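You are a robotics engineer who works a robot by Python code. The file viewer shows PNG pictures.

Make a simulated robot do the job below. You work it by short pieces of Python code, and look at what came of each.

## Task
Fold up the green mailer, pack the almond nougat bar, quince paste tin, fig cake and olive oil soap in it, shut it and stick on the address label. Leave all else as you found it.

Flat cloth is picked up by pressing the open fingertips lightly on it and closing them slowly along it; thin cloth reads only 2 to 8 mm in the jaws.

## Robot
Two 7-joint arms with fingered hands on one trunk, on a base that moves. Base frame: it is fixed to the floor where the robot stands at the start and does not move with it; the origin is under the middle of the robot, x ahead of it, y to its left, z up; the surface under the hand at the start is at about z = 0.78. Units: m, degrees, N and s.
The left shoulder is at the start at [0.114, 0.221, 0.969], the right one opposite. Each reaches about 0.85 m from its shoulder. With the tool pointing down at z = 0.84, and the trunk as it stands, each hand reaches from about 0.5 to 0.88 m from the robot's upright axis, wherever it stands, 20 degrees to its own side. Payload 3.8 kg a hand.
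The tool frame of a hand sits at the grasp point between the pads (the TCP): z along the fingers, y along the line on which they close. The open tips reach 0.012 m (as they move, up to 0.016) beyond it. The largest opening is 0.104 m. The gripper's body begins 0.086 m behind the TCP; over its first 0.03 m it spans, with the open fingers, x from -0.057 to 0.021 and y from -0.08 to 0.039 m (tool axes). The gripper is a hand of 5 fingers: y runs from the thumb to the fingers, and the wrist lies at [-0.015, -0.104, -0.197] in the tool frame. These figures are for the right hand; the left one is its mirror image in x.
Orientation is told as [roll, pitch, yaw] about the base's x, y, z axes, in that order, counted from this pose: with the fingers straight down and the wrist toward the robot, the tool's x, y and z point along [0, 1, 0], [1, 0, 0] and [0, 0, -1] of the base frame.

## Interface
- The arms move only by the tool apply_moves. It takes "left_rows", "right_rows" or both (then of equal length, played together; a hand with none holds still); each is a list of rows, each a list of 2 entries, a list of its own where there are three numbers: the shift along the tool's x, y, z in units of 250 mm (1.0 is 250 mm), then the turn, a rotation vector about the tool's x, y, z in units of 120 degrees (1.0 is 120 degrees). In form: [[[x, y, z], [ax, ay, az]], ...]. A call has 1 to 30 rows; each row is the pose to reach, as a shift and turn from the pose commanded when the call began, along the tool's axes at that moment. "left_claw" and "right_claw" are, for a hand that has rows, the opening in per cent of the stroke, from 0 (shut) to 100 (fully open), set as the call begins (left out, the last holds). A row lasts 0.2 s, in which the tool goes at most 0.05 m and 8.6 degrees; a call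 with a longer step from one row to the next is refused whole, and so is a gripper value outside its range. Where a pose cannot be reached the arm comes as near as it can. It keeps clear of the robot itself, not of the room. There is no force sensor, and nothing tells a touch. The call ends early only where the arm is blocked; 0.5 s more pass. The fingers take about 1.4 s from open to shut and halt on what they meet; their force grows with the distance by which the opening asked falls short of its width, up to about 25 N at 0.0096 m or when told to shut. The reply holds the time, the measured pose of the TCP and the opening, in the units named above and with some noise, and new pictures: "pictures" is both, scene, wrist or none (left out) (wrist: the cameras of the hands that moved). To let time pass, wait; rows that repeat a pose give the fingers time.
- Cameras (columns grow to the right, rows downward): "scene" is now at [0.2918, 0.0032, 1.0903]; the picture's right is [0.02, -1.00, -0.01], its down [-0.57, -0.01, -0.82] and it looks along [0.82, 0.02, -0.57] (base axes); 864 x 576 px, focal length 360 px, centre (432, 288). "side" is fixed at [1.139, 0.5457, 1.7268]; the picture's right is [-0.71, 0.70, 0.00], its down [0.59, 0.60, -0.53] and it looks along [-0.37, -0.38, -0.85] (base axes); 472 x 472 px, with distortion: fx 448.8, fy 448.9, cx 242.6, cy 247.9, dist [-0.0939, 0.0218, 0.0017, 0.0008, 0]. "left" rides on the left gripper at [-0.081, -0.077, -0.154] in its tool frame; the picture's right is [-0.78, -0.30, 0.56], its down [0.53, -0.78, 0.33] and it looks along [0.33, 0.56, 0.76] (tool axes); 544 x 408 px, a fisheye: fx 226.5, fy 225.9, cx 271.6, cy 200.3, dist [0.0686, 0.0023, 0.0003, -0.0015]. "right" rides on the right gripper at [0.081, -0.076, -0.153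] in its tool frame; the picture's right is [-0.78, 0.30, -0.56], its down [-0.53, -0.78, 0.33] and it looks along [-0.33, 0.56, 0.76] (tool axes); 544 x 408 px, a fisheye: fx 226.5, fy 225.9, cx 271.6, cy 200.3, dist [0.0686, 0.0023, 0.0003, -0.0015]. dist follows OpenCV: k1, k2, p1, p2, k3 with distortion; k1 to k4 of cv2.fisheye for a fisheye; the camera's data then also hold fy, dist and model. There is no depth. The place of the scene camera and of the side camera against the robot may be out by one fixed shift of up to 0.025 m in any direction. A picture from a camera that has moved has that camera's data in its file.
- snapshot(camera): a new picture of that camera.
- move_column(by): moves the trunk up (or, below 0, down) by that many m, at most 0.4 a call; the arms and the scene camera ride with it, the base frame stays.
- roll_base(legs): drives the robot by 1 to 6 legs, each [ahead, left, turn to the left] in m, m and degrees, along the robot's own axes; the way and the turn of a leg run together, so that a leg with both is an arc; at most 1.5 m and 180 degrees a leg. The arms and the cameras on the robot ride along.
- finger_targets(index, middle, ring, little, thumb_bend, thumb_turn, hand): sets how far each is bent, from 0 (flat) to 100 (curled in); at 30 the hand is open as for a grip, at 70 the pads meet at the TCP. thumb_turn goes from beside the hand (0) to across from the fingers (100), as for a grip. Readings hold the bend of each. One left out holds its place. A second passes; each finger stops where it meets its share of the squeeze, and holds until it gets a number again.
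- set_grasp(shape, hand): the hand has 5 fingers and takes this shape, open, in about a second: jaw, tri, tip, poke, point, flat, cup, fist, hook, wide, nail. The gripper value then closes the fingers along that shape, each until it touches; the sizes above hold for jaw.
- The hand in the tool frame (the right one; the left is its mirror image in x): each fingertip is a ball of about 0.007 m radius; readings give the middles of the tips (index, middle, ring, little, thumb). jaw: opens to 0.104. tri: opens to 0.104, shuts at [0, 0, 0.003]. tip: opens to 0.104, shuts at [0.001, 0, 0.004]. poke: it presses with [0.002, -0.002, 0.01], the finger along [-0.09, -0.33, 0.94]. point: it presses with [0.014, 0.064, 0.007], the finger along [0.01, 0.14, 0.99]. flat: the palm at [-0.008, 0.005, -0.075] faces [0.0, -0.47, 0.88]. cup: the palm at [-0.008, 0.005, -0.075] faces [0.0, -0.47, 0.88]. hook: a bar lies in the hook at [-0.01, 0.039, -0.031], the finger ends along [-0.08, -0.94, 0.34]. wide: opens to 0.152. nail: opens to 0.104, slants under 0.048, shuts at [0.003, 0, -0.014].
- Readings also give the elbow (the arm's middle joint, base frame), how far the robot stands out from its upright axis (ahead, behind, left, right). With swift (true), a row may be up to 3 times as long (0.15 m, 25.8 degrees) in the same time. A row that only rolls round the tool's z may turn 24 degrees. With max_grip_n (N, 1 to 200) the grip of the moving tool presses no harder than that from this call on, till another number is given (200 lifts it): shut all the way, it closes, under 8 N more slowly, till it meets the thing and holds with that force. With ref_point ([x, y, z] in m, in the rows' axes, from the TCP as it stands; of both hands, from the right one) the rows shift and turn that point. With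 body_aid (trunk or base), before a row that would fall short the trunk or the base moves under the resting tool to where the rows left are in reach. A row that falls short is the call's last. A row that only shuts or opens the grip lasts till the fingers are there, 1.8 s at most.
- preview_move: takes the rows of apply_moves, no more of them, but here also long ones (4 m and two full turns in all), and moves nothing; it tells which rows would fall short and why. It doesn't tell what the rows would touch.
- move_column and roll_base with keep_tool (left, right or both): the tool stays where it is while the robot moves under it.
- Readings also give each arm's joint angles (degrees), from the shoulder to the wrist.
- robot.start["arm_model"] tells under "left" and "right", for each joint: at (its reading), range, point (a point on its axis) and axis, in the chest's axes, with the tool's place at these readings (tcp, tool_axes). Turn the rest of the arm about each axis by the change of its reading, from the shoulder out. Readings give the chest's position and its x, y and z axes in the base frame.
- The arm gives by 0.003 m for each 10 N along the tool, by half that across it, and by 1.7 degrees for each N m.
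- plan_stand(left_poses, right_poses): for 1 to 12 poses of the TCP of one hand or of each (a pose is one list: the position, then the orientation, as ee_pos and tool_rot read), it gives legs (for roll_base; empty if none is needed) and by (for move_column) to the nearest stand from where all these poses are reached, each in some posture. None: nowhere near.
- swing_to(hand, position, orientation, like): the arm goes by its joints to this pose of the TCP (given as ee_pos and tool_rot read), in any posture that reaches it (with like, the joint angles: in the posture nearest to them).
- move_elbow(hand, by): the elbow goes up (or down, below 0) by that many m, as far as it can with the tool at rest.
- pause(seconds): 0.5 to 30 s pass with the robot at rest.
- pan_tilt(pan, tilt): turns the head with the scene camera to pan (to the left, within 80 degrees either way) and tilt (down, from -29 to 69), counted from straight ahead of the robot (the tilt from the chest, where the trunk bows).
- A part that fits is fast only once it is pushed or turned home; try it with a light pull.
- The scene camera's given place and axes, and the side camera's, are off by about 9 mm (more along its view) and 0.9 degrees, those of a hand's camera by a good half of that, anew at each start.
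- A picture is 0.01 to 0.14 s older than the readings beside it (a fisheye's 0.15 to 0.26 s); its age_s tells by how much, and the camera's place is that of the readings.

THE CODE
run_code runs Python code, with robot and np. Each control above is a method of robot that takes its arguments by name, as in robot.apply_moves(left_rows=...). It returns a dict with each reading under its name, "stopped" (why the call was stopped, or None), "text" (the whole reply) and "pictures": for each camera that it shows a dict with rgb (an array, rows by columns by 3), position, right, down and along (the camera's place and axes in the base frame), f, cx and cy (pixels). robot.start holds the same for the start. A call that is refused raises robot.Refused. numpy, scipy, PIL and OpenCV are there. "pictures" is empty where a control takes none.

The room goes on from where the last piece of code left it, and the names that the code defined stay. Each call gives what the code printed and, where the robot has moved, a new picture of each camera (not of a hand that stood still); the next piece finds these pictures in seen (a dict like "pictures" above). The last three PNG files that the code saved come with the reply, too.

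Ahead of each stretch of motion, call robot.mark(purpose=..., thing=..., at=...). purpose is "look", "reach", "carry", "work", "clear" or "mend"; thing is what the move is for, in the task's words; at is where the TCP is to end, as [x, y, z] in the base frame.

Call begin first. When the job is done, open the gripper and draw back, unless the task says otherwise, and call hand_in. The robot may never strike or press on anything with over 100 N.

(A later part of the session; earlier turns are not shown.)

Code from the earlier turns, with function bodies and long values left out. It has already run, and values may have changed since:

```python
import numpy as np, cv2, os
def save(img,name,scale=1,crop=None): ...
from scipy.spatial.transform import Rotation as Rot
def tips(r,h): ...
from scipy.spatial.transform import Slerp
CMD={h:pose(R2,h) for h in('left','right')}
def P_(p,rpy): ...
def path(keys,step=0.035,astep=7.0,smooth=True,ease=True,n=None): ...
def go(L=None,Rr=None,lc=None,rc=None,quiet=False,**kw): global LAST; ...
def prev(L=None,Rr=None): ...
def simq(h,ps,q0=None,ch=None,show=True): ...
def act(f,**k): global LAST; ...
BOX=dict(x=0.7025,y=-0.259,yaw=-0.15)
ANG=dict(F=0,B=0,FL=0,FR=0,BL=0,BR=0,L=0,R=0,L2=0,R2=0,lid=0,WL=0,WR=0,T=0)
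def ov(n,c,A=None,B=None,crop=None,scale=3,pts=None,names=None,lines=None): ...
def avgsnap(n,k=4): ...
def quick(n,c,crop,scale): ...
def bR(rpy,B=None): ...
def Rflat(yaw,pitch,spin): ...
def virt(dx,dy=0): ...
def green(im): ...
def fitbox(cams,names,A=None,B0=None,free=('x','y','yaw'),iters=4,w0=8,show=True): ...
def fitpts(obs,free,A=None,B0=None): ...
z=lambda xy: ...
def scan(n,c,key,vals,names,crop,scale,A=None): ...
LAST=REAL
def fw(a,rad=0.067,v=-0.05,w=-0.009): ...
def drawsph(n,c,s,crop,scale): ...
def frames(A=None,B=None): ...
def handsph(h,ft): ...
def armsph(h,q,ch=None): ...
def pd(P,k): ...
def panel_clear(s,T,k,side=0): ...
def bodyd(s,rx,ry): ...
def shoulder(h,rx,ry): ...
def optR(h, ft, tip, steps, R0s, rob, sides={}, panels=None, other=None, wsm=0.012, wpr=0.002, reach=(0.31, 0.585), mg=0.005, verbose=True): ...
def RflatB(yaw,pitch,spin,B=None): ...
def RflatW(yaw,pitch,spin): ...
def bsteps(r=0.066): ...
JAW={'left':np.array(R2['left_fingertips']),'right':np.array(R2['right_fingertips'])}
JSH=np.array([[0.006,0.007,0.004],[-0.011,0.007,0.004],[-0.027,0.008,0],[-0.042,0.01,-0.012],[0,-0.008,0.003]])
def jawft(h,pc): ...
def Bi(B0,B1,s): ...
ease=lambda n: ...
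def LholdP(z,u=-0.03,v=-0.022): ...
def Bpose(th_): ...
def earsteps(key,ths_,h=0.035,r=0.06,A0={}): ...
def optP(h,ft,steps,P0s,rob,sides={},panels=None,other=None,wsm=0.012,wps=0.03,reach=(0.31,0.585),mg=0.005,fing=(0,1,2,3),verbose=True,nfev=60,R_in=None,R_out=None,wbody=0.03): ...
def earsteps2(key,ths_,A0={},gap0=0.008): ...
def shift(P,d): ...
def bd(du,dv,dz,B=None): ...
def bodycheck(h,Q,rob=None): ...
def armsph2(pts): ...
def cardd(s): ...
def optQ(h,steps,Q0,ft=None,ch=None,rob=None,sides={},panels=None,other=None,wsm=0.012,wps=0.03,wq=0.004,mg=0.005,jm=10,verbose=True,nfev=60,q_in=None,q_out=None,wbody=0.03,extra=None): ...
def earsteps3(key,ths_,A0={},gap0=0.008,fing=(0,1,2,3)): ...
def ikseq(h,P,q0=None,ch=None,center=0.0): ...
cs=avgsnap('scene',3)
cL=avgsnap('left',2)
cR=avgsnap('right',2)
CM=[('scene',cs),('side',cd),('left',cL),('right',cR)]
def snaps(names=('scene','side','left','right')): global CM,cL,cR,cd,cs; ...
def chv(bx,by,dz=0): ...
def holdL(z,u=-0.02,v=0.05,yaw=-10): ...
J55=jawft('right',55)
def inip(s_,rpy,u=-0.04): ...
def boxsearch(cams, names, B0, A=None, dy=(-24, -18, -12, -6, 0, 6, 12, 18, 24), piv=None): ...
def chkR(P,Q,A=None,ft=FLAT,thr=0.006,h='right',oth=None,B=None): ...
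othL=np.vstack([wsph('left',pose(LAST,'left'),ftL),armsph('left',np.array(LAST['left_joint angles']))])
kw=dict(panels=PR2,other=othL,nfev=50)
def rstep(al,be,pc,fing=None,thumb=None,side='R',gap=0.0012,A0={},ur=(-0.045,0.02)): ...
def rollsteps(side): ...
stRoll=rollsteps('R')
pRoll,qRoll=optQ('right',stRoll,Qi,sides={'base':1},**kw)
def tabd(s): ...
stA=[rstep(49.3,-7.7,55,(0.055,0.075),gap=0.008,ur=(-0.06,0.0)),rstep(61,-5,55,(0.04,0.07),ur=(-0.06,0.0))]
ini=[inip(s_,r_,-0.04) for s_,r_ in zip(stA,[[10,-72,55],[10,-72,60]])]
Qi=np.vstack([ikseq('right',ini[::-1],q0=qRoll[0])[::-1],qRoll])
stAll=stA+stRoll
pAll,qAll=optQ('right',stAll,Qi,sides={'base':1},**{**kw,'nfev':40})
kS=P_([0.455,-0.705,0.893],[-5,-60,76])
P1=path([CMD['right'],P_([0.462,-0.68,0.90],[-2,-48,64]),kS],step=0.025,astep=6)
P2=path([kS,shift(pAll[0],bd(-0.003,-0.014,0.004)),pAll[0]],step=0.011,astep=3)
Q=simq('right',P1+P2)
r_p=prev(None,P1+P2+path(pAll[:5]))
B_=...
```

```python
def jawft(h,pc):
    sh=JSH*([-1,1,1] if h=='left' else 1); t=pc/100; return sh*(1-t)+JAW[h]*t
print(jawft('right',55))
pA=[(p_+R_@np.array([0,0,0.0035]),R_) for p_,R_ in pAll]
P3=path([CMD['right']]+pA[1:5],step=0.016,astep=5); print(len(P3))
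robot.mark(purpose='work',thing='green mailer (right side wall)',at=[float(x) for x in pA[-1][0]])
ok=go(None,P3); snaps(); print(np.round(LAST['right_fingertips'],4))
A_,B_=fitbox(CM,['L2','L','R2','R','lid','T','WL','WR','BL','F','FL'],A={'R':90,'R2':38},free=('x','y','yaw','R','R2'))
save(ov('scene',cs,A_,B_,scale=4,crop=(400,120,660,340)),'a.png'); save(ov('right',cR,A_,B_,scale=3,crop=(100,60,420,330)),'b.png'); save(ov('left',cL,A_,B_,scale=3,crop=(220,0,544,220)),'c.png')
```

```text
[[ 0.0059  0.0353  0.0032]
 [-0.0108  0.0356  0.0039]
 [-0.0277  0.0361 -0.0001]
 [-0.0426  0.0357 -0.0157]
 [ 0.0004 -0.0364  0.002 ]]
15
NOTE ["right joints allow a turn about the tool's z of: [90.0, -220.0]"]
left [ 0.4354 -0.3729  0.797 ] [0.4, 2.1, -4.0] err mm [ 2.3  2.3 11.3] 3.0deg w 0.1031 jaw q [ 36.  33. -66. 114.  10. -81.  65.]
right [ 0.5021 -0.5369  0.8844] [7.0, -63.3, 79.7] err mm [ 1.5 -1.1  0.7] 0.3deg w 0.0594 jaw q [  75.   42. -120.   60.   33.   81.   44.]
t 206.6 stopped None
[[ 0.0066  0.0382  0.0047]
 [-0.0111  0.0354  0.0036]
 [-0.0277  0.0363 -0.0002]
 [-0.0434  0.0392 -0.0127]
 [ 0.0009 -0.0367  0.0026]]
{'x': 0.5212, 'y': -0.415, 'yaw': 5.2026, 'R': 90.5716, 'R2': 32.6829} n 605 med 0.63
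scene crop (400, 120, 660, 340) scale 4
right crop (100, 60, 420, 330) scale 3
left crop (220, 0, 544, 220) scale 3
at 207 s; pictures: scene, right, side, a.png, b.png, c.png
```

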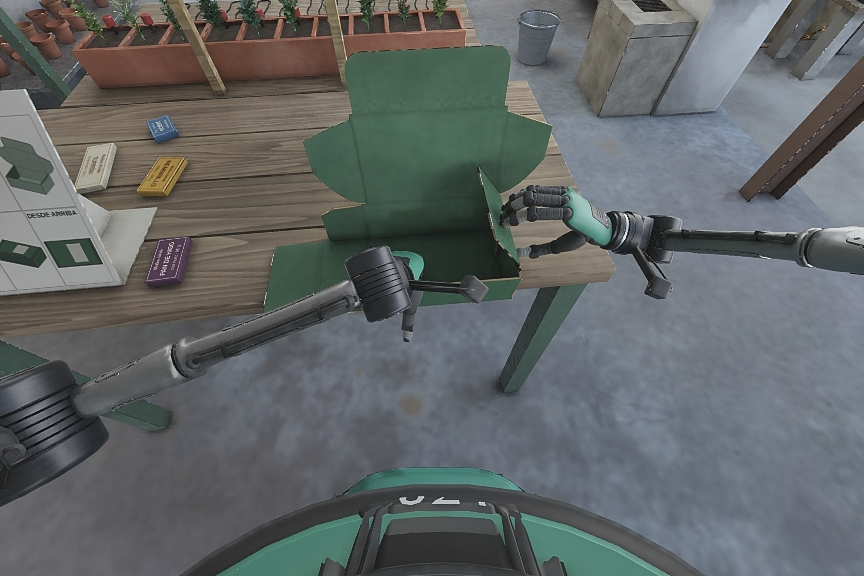

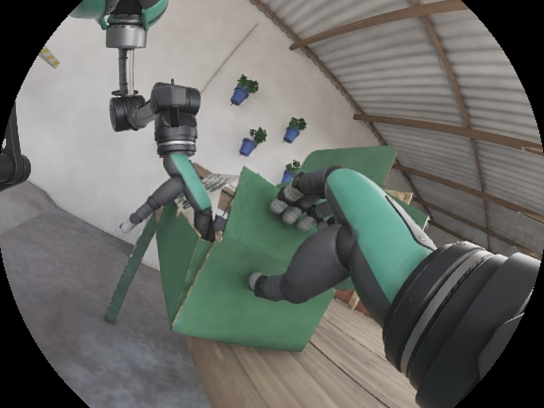

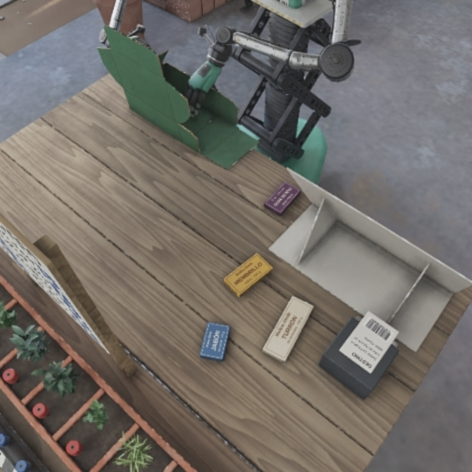

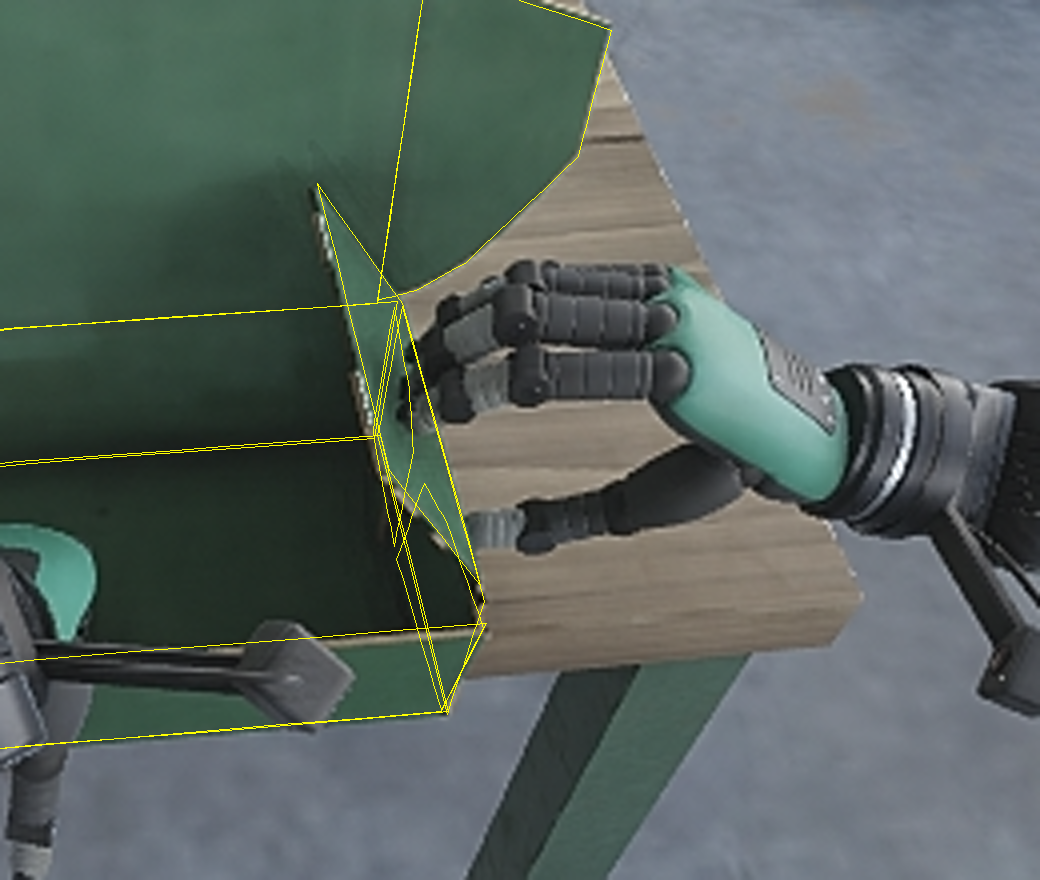

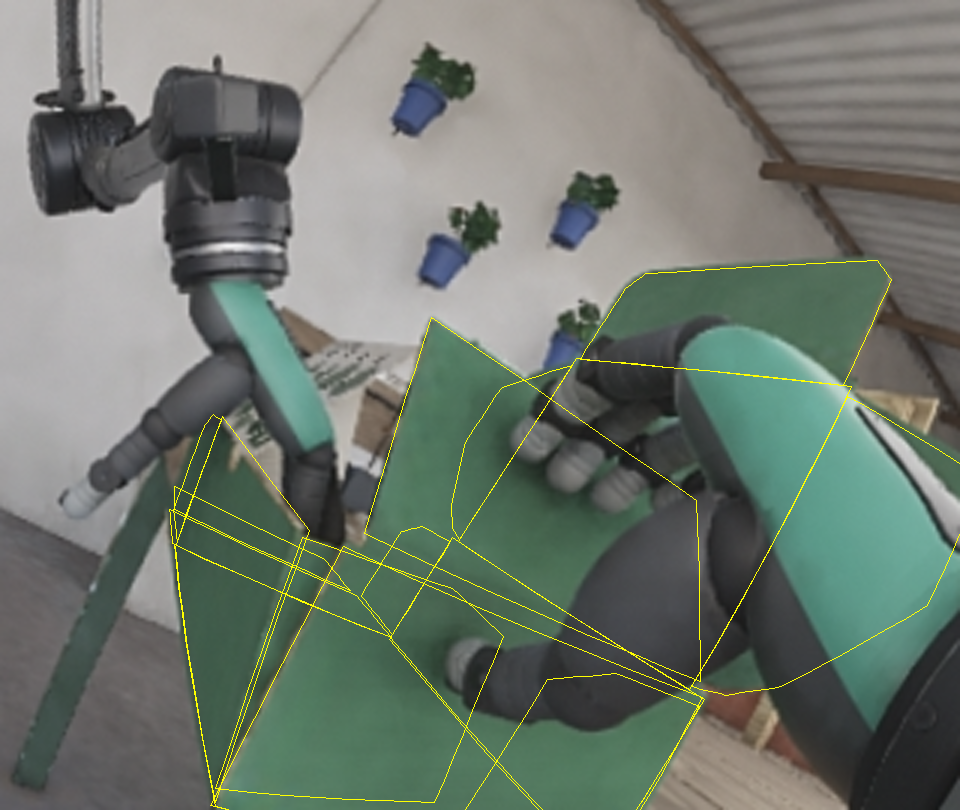

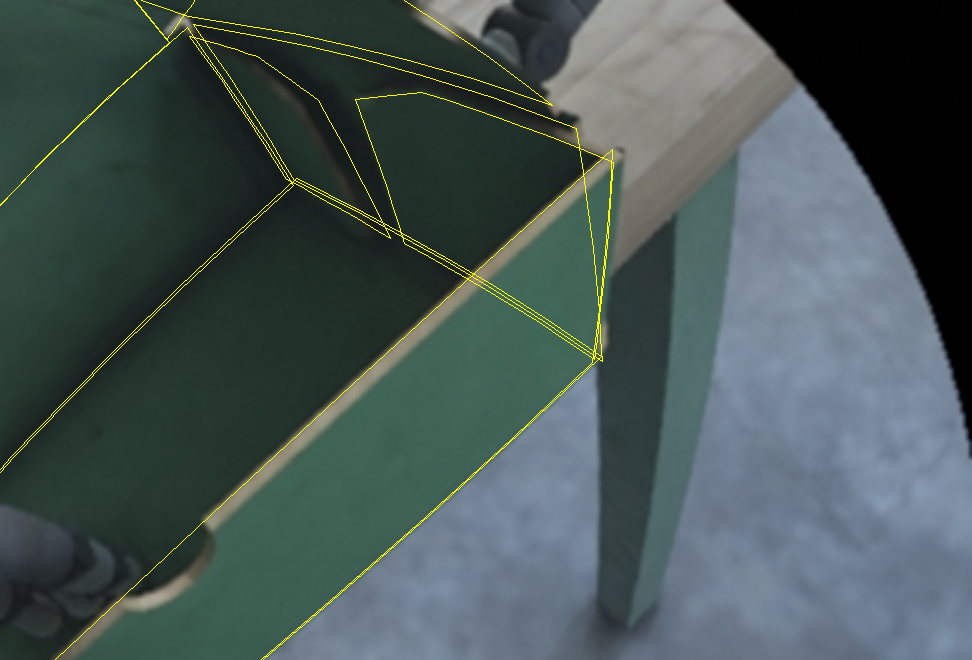

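```python
P4=path([CMD['right']]+pA[5:8],step=0.008,astep=4.5); print(len(P4))
ok=go(None,P4); snaps(); print(np.round(LAST['right_fingertips'],4))
A_,B_=fitbox(CM,['L2','L','R','lid','T','WL','WR','BL','F','FL'],A={'R':90,'R2':115},free=('x','y','yaw','R','F','B'))
save(ov('scene',cs,A_,B_,scale=4,crop=(400,120,660,340)),'a.png'); save(ov('right',cR,A_,B_,scale=3,crop=(100,60,420,330)),'b.png'); save(ov('left',cL,A_,B_,scale=3,crop=(220,0,544,220)),'c.png')
```

```text
11
NOTE ["right joints allow a turn about the tool's z of: [230.0, -360.0]"]
left [ 0.4355 -0.3728  0.7976] [0.5, 2.1, -4.1] err mm [ 2.4  2.4 11.9] 3.0deg w 0.1031 jaw q [ 36.  33. -66. 115.  10. -81.  65.]
right [ 0.4957 -0.5174  0.8377] [0.8, -26.2, 94.0] err mm [ 1.5  0.9 -0.9] 0.3deg w 0.0573 jaw q [  92.   40. -128.   75.    3.   54.   61.]
t 209.3 stopped None
[[ 0.0062  0.0367  0.0033]
 [-0.0111  0.0354  0.0036]
 [-0.0277  0.0363 -0.0002]
 [-0.0428  0.0379 -0.0123]
 [ 0.0009 -0.0367  0.0026]]
{'x': 0.5212, 'y': -0.4147, 'yaw': 5.1227, 'R': 89.935, 'F': 83.1454, 'B': 86.3177} n 632 med 0.44
scene crop (400, 120, 660, 340) scale 4
right crop (100, 60, 420, 330) scale 3
left crop (220, 0, 544, 220) scale 3
at 209 s; pictures: scene, right, side, a.png, b.png, c.png
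```

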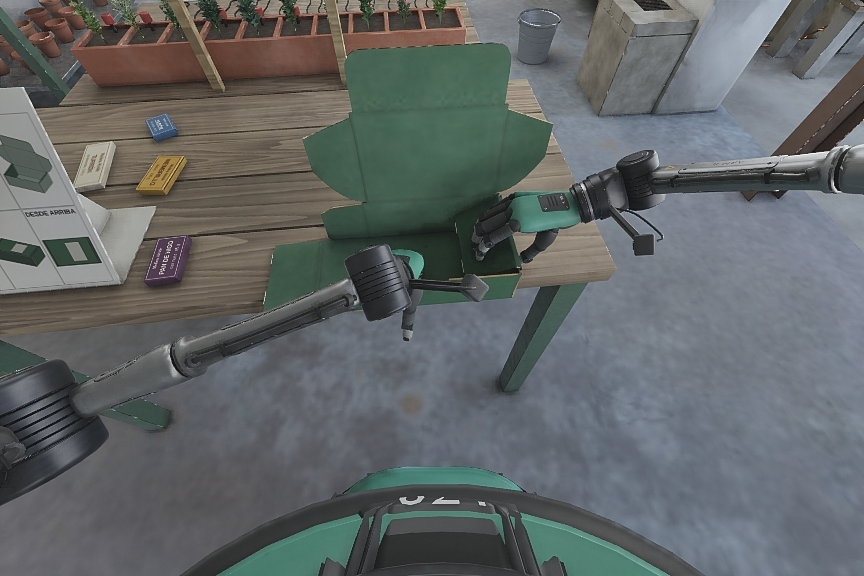

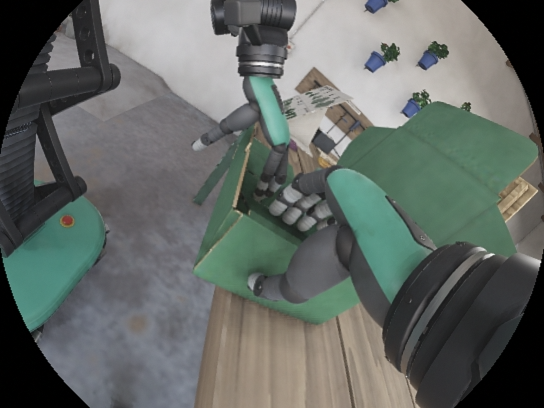

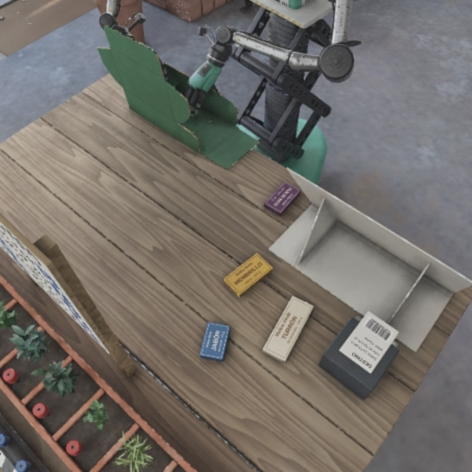

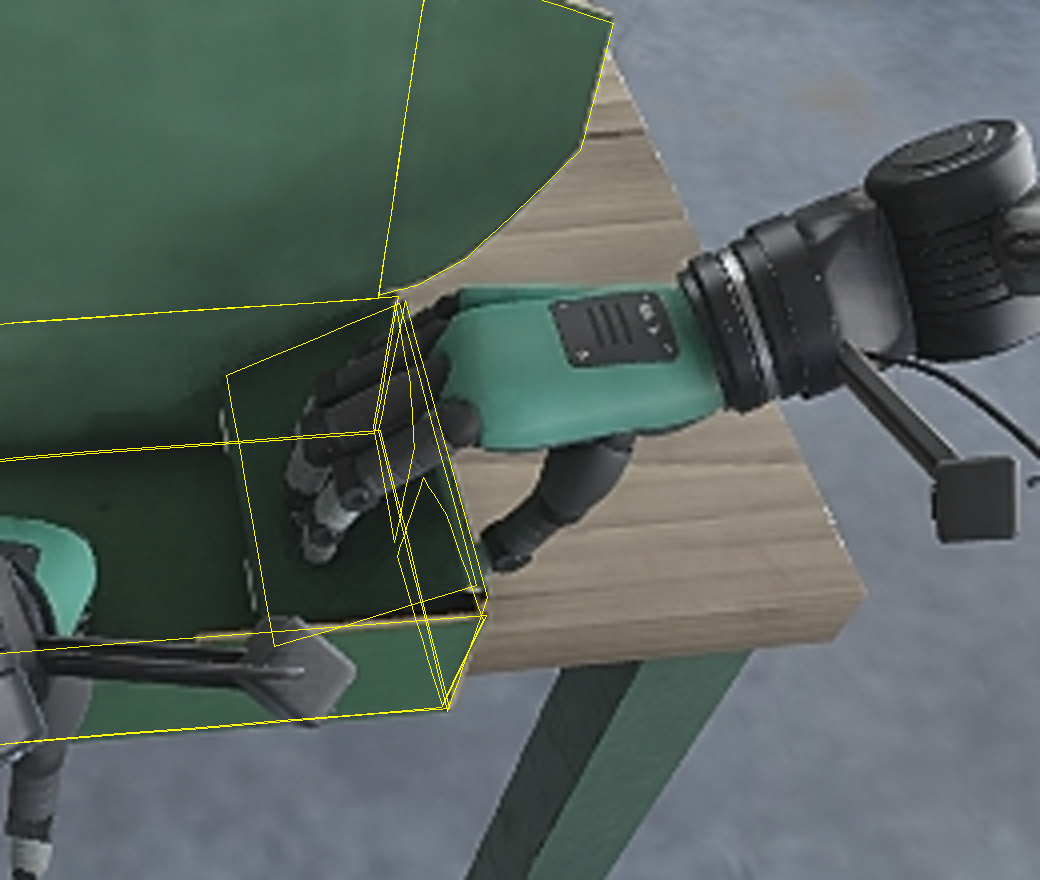

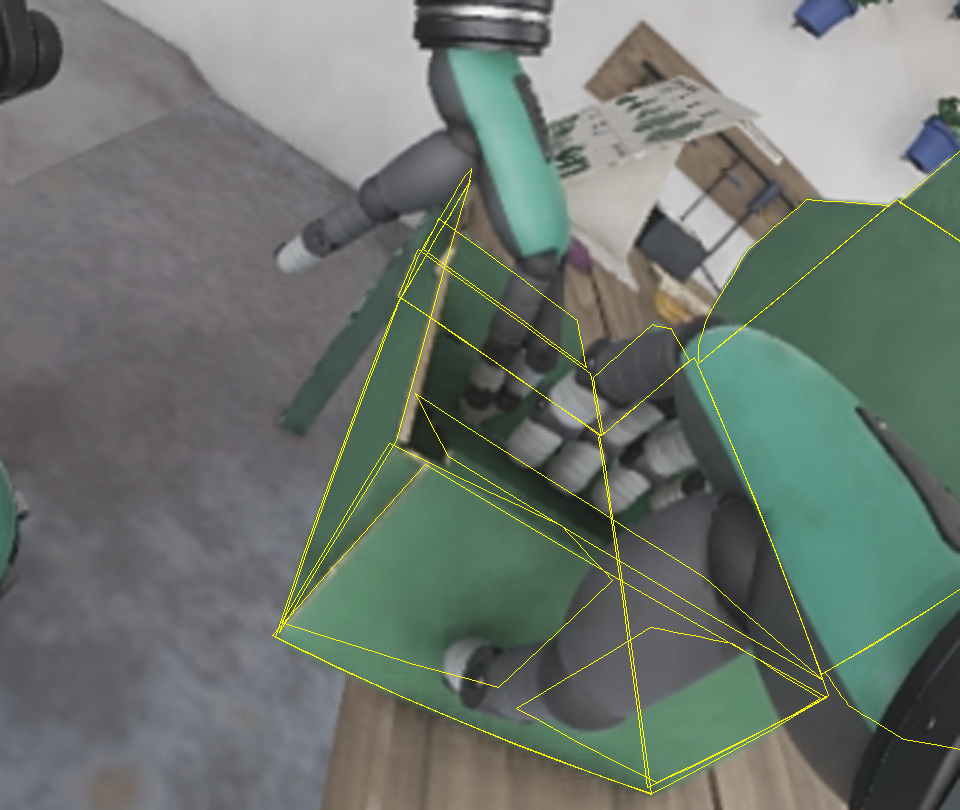

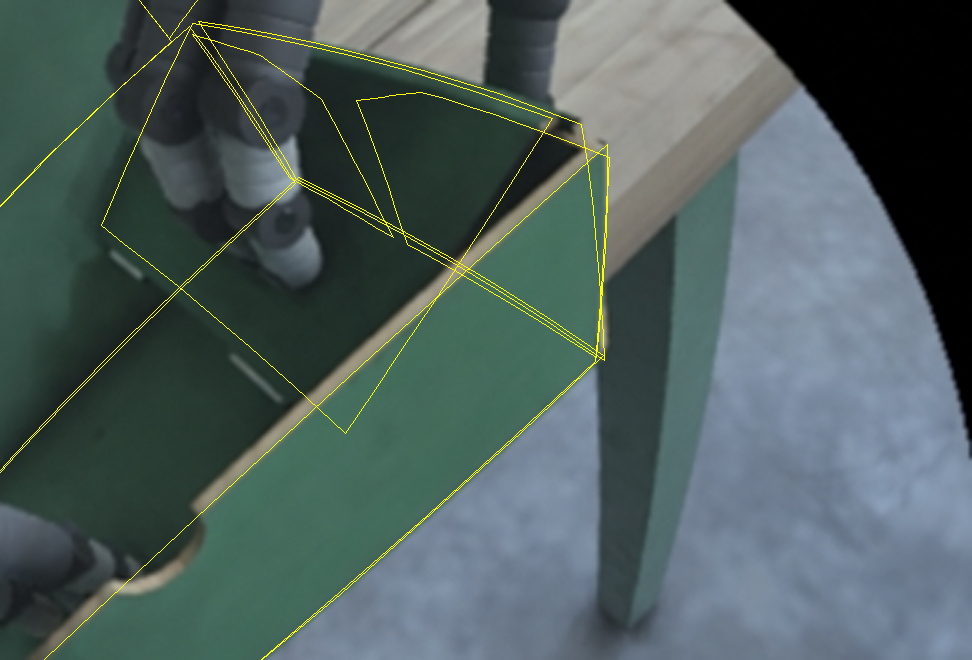

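```python
BOX.update({k:B_[k] for k in('x','y','yaw')}); ANG.update(F=83)
def att(rpy,w=0.05):
    Rw=bR(rpy); return lambda p,R,t:w*Rot.from_matrix(R@Rw.T).as_rotvec()
stC=[rstep(90,143,38,(0.046,0.068),(0.03,0.06)),rstep(90,160,24,(0.044,0.065),(0.025,0.05)),rstep(90,179,11,(0.044,0.06),(0.025,0.045))]
for s_,p_ in zip(stC,[-21,-17,-14]): s_['task']=att([0,p_,91])
pC,qC=optQ('right',stC,qAll[8:],sides={'base':1},**kw)
print(CMD['right'][0])
def toB(P,B=None):
    T=frames(None,B)['base']; return (np.asarray(P)-T[:3,3])@T[:3,:3]
for p_,s_ in zip(pC,stC): print(np.round(toB(p_[0]+s_['ft']@p_[1].T),4).tolist())
print(np.round(toB(tips(LAST,'right')),4).tolist())
```

```text
0 [ 0.514 -0.524  0.827] [  1. -21.  95.] q [ 71.  43. -92.  69. -36.  59.  82.] ring [ 0.01  -0.258] thumb [-0.017 -0.157] {'R2': 1.3}
   1 [ 0.518 -0.529  0.823] [  0. -16.  96.] q [ 74.  42. -94.  69. -40.  59.  85.] ring [ 0.013 -0.256] thumb [-0.013 -0.156] {'R2': 1.7, 'e5': 1.4}
   2 [ 0.519 -0.535  0.822] [  0. -13.  98.] q [ 75.  42. -95.  70. -42.  59.  86.] idx [-0.02  -0.256] thumb [-0.012 -0.158] {'R2': 1.3, 'e8': 1.8}
  cost 9.2 turn 8
[ 0.4942 -0.5183  0.8386]
[[-0.023, -0.082, 0.0512], [-0.0062, -0.0814, 0.0507], [0.0105, -0.082, 0.0545], [0.0256, -0.0866, 0.068], [-0.017, -0.1331, 0.0333]]
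[[-0.0198, -0.0942, 0.0428], [-0.003, -0.0935, 0.0425], [0.0135, -0.0935, 0.0464], [0.0286, -0.096, 0.0596], [-0.0132, -0.1324, 0.0327]]
[[-0.0196, -0.107, 0.0392], [-0.0027, -0.106, 0.0391], [0.0134, -0.1052, 0.0432], [0.0285, -0.1058, 0.0559], [-0.0124, -0.1326, 0.0344]]
[[-0.0401, -0.0655, 0.069], [-0.0228, -0.0668, 0.068], [-0.0062, -0.0679, 0.0716], [0.009, -0.072, 0.0829], [-0.0361, -0.1317, 0.0372]]
at 209 s; pictures: none, as the robot has not moved
```

```python
pC=[shift(p_,bd(d_,0,0)) for p_,d_ in zip(pC,[-0.018,-0.021,-0.022])]
def mixp(a,b,t): return (a[0]*(1-t)+b[0]*t,Slerp([0,1],Rot.from_matrix([a[1],b[1]]))(t).as_matrix())
ok=go(None,[mixp(CMD['right'],pC[0],0.7),pC[0]],rc=38,quiet=True)
if ok: ok=go(None,[mixp(pC[0],pC[1],0.75),pC[1]],rc=24)
snaps(); print(np.round(toB(tips(LAST,'right')),4).tolist())
A_,B_=fitbox(CM,['L2','L','R','lid','T','WL','WR','BL','F','FL'],A={'R':90,'R2':158},free=('x','y','yaw','R','F','B'))
save(ov('scene',cs,A_,B_,scale=5,crop=(420,160,620,330)),'a.png'); save(quick('right',cR,(140,100,400,340),3.5),'b.png'); save(ov('left',cL,A_,B_,scale=4,crop=(240,0,480,180)),'c.png')
```

```text
NOTE ["right joints allow a turn about the tool's z of: [250.0, -360.0]"]
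NOTE ["right joints allow a turn about the tool's z of: [250.0, -350.0]"]
left [ 0.4361 -0.3747  0.7961] [0.4, 2.2, -4.1] err mm [ 3.   0.5 10.4] 2.9deg w 0.1031 jaw q [ 36.  33. -66. 114.  10. -80.  65.]
right [ 0.4982 -0.5316  0.8212] [0.6, -15.9, 96.4] err mm [ 1.1 -0.7 -1.7] 0.4deg w 0.0281 jaw q [  92.   40. -126.   75.  -12.   50.   70.]
t 212.0 stopped None
[[-0.0401, -0.0963, 0.0412], [-0.0226, -0.095, 0.0417], [-0.0058, -0.0899, 0.0457], [0.0095, -0.098, 0.0549], [-0.0335, -0.1291, 0.0333]]
{'x': 0.5214, 'y': -0.4155, 'yaw': 5.0466, 'R': 91.5936, 'F': 84.8414, 'B': 86.554} n 628 med 0.62
scene crop (420, 160, 620, 330) scale 5
left crop (240, 0, 480, 180) scale 4
at 212 s; pictures: scene, right, side, a.png, b.png, c.png
```

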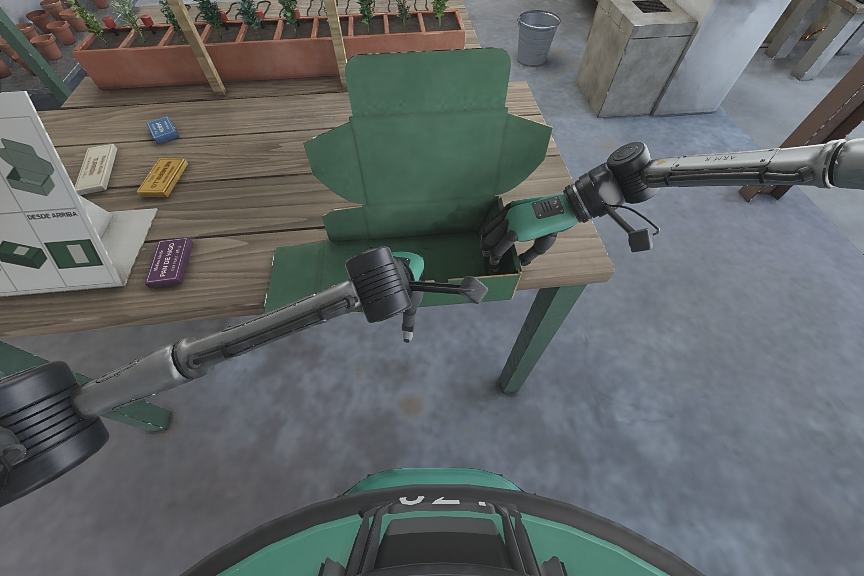

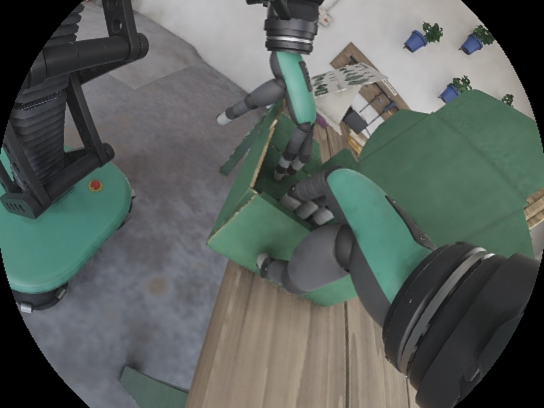

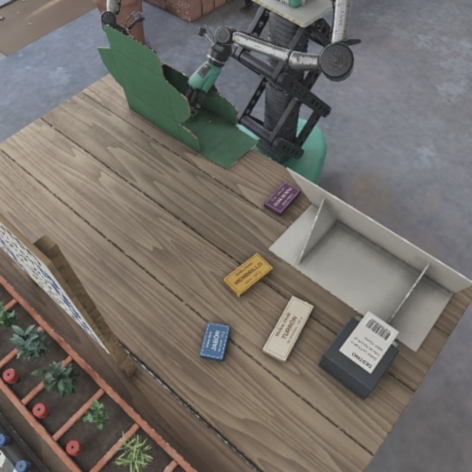

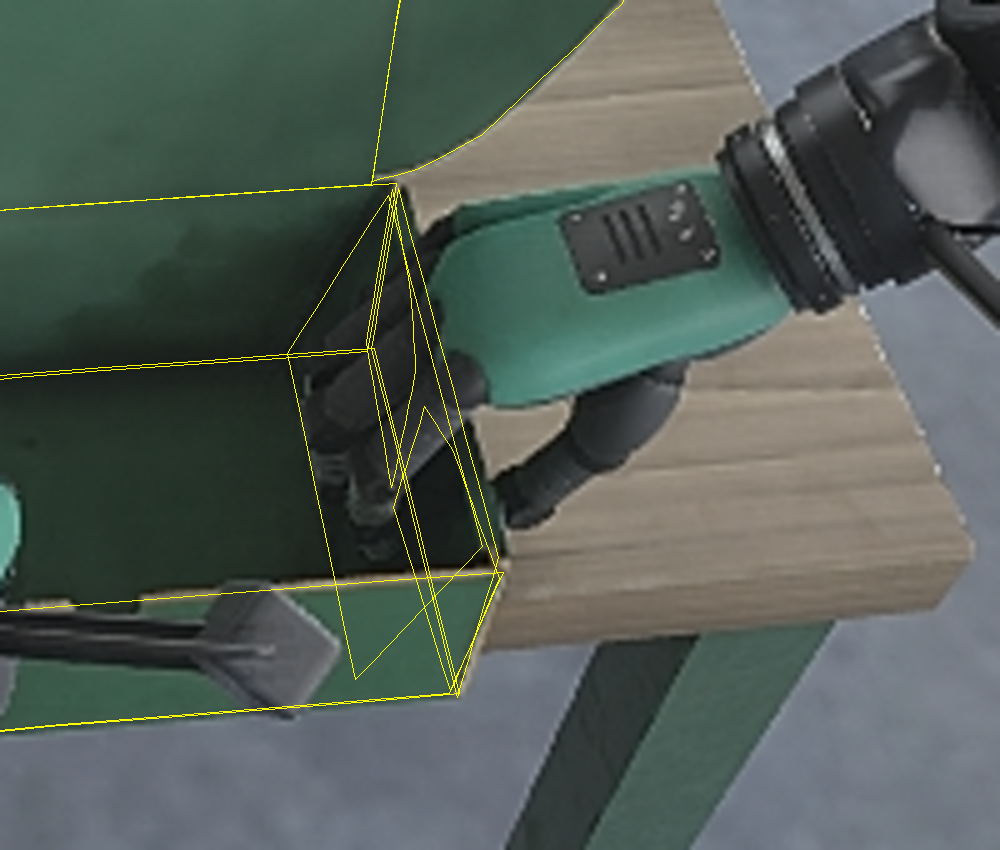

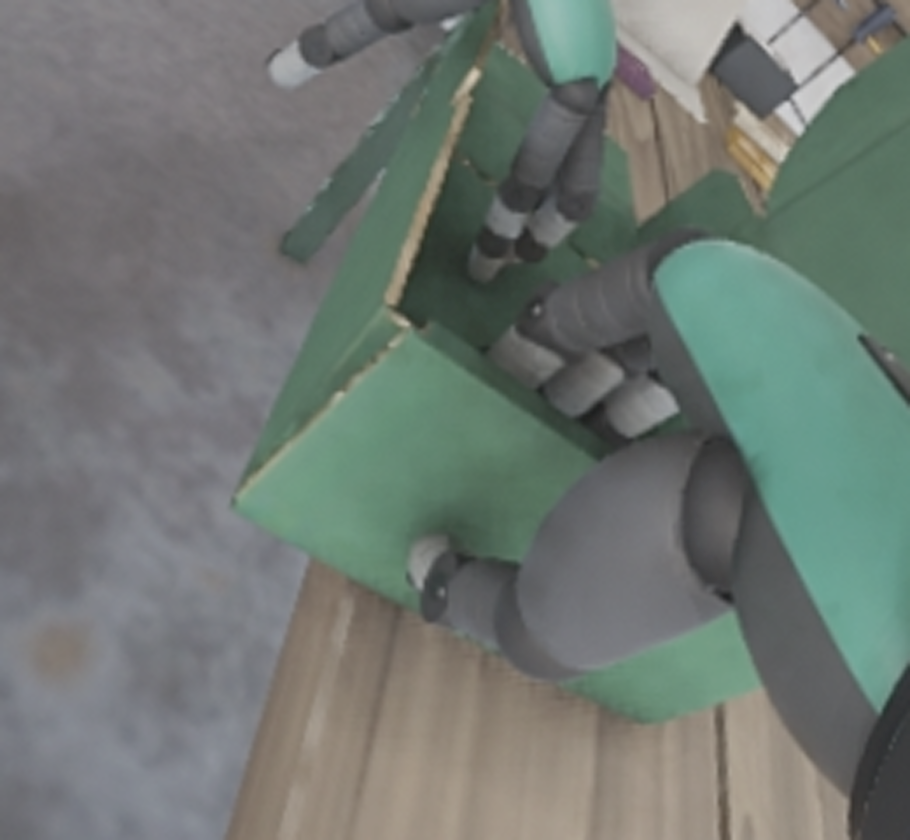

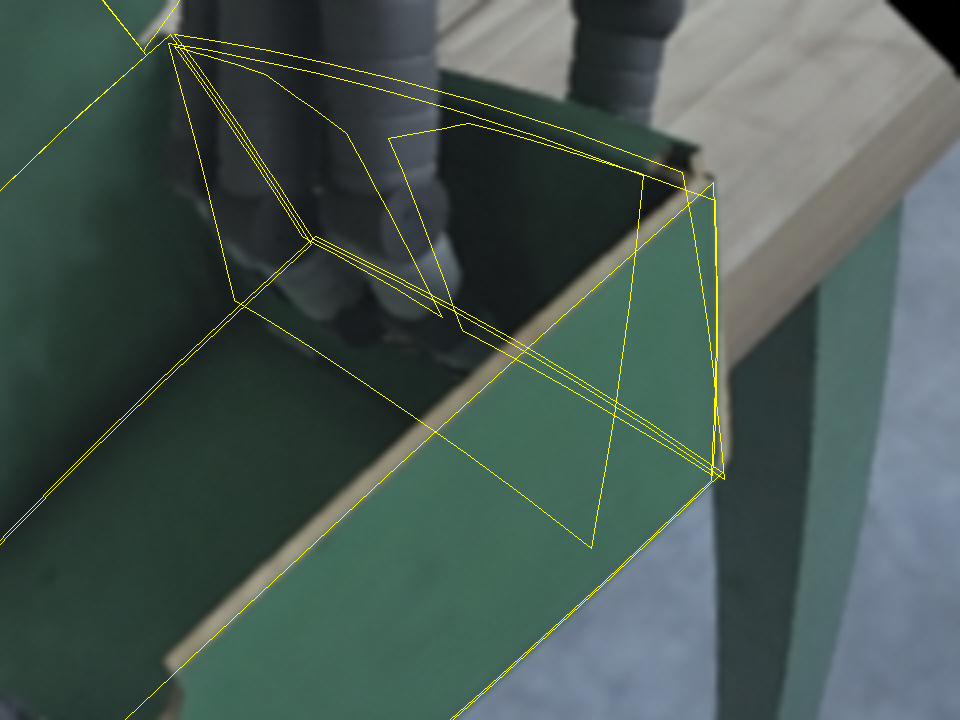

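```python
tg=shift(pC[2],bd(0,-0.001,0.001))
ok=go(None,[mixp(CMD['right'],tg,0.75),tg,tg,tg],rc=0)
snaps(); print(np.round(toB(tips(LAST,'right')),4).tolist(),LAST['right_bend'])
A_,B_=fitbox(CM,['L2','L','R','lid','T','WL','WR','BL','F','FL'],A={'R':90,'R2':180},free=('x','y','yaw','R','F','B'))
save(ov('scene',cs,A_,B_,scale=5,crop=(420,160,620,330)),'a.png'); save(quick('right',cR,(140,100,400,340),3.5),'b.png'); save(ov('left',cL,A_,B_,scale=4,crop=(240,0,480,180)),'c.png')
```

```text
NOTE ["right joints allow a turn about the tool's z of: [240.0, -330.0]"]
left [ 0.4358 -0.3743  0.7958] [0.3, 2.1, -4.4] err mm [ 2.7  0.9 10.1] 2.9deg w 0.1029 jaw q [ 36.  33. -66. 114.  10. -80.  65.]
right [ 0.4978 -0.5362  0.8216] [-0.2, -13.3, 98.2] err mm [ 0.7  2.  -1.6] 0.5deg w 0.0205 jaw q [  93.   40. -126.   76.  -16.   50.   72.]
t 213.3 stopped None
[[-0.0409, -0.1012, 0.04], [-0.0232, -0.1002, 0.0409], [-0.0071, -0.0995, 0.0448], [0.0072, -0.1047, 0.0546], [-0.035, -0.1309, 0.035]] [61.0, 62.0, 62.0, 65.0, 63.0, 100.0]
{'x': 0.5209, 'y': -0.416, 'yaw': 4.8689, 'R': 92.4549, 'F': 85.0942, 'B': 86.4035} n 634 med 0.62
scene crop (420, 160, 620, 330) scale 5
left crop (240, 0, 480, 180) scale 4
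at 213 s; pictures: scene, right, side, a.png, b.png, c.png
```

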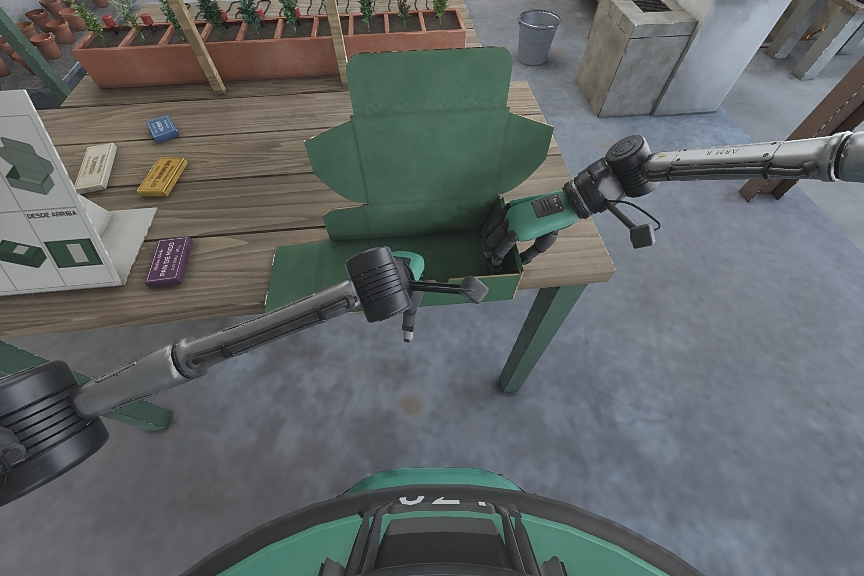

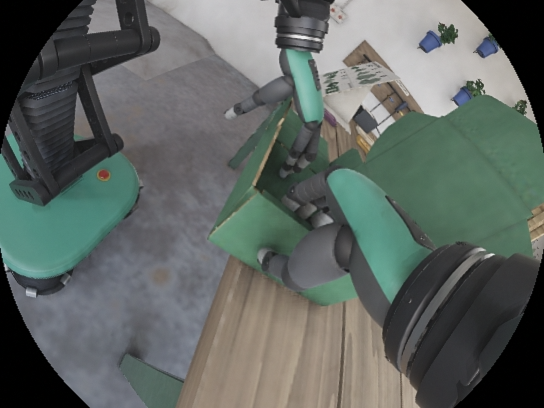

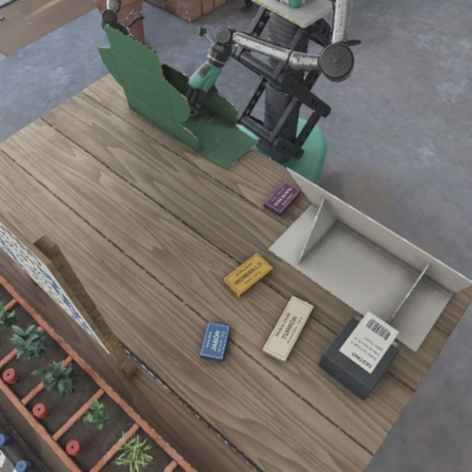

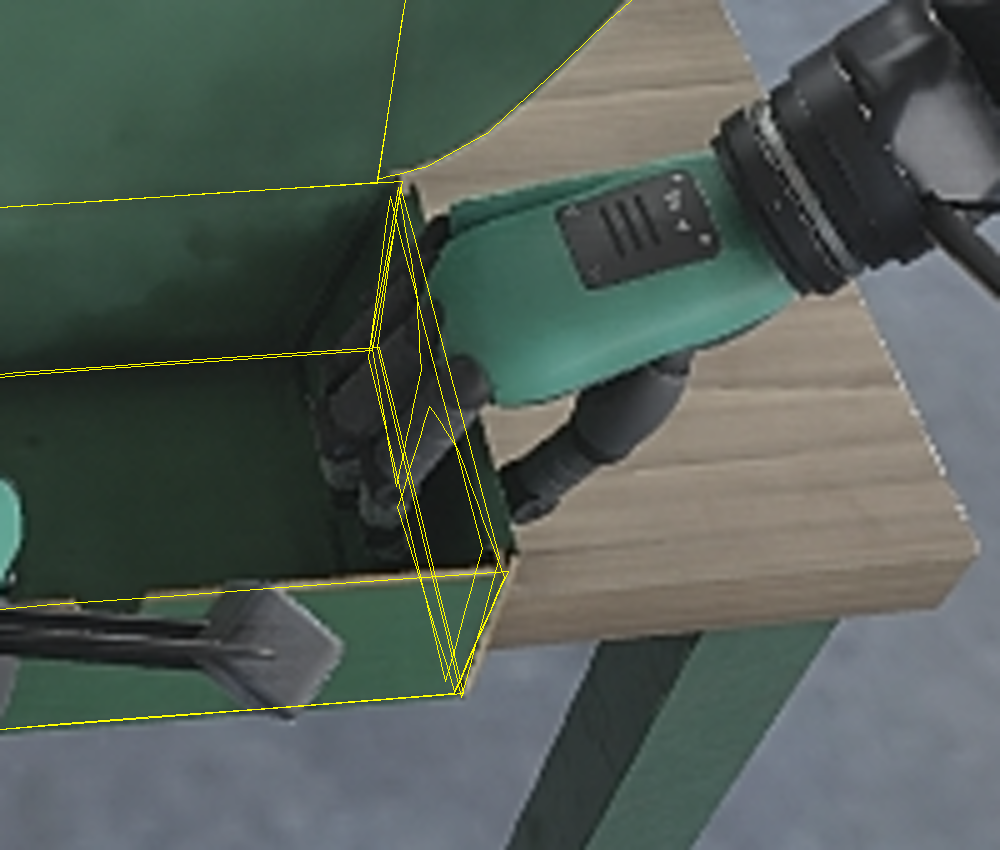

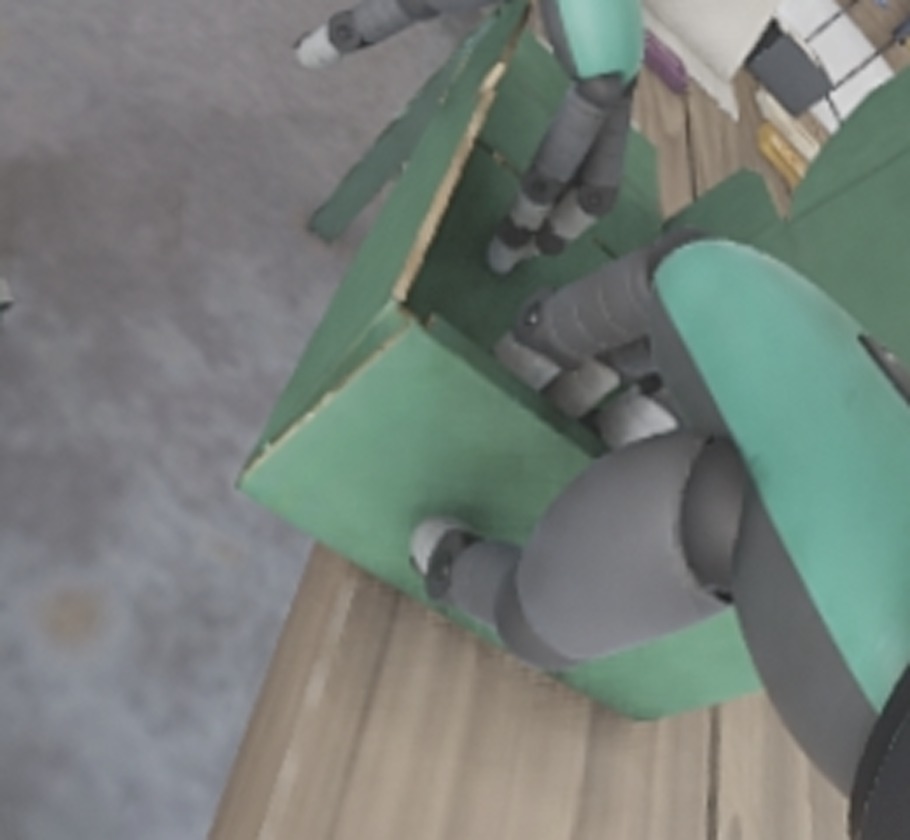

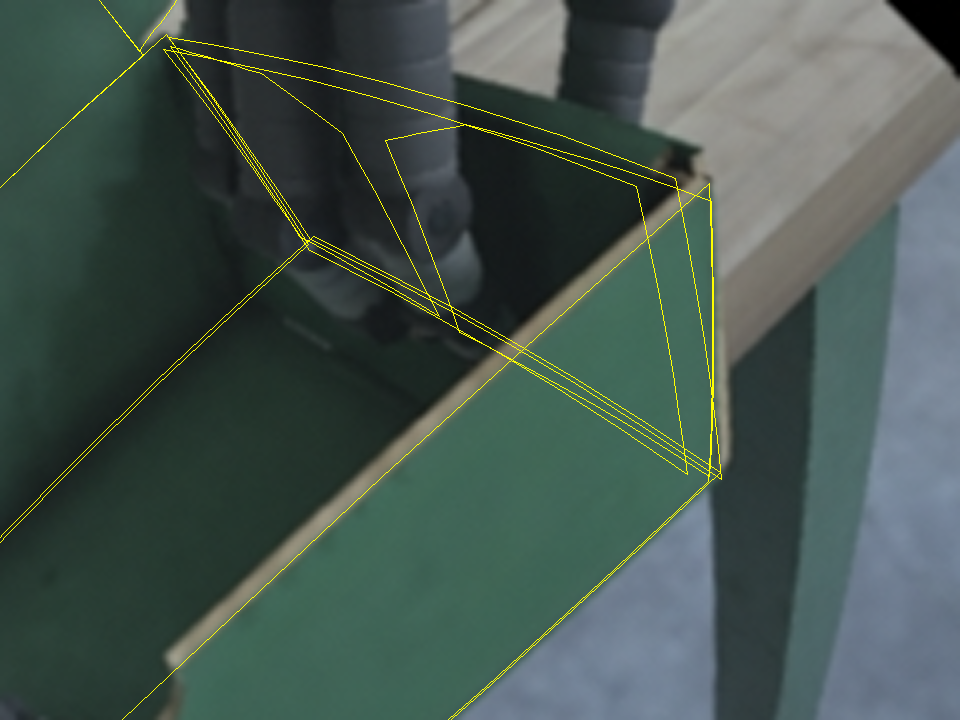

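```python
def bright(c,crop,scale,g=0.55,gain=1.0):
    x0,y0,x1,y1=crop; im=cv2.resize(c['rgb'][y0:y1,x0:x1].astype(np.float32),None,fx=scale,fy=scale,interpolation=cv2.INTER_CUBIC)
    return (255*np.clip(np.clip(im/255.,0,1)*gain,0,1)**g).astype(np.uint8)
cL=avgsnap('left',10); cR=avgsnap('right',10); cs=avgsnap('scene',8)
save(bright(cL,(270,0,440,130),6,0.6,1.8),'a.png'); save(bright(cR,(200,150,330,260),8,0.8,1.1),'b.png'); save(bright(cs,(460,185,540,305),8,0.6,1.8),'c.png')
```

```text
at 213 s; pictures: a.png, b.png, c.png
```

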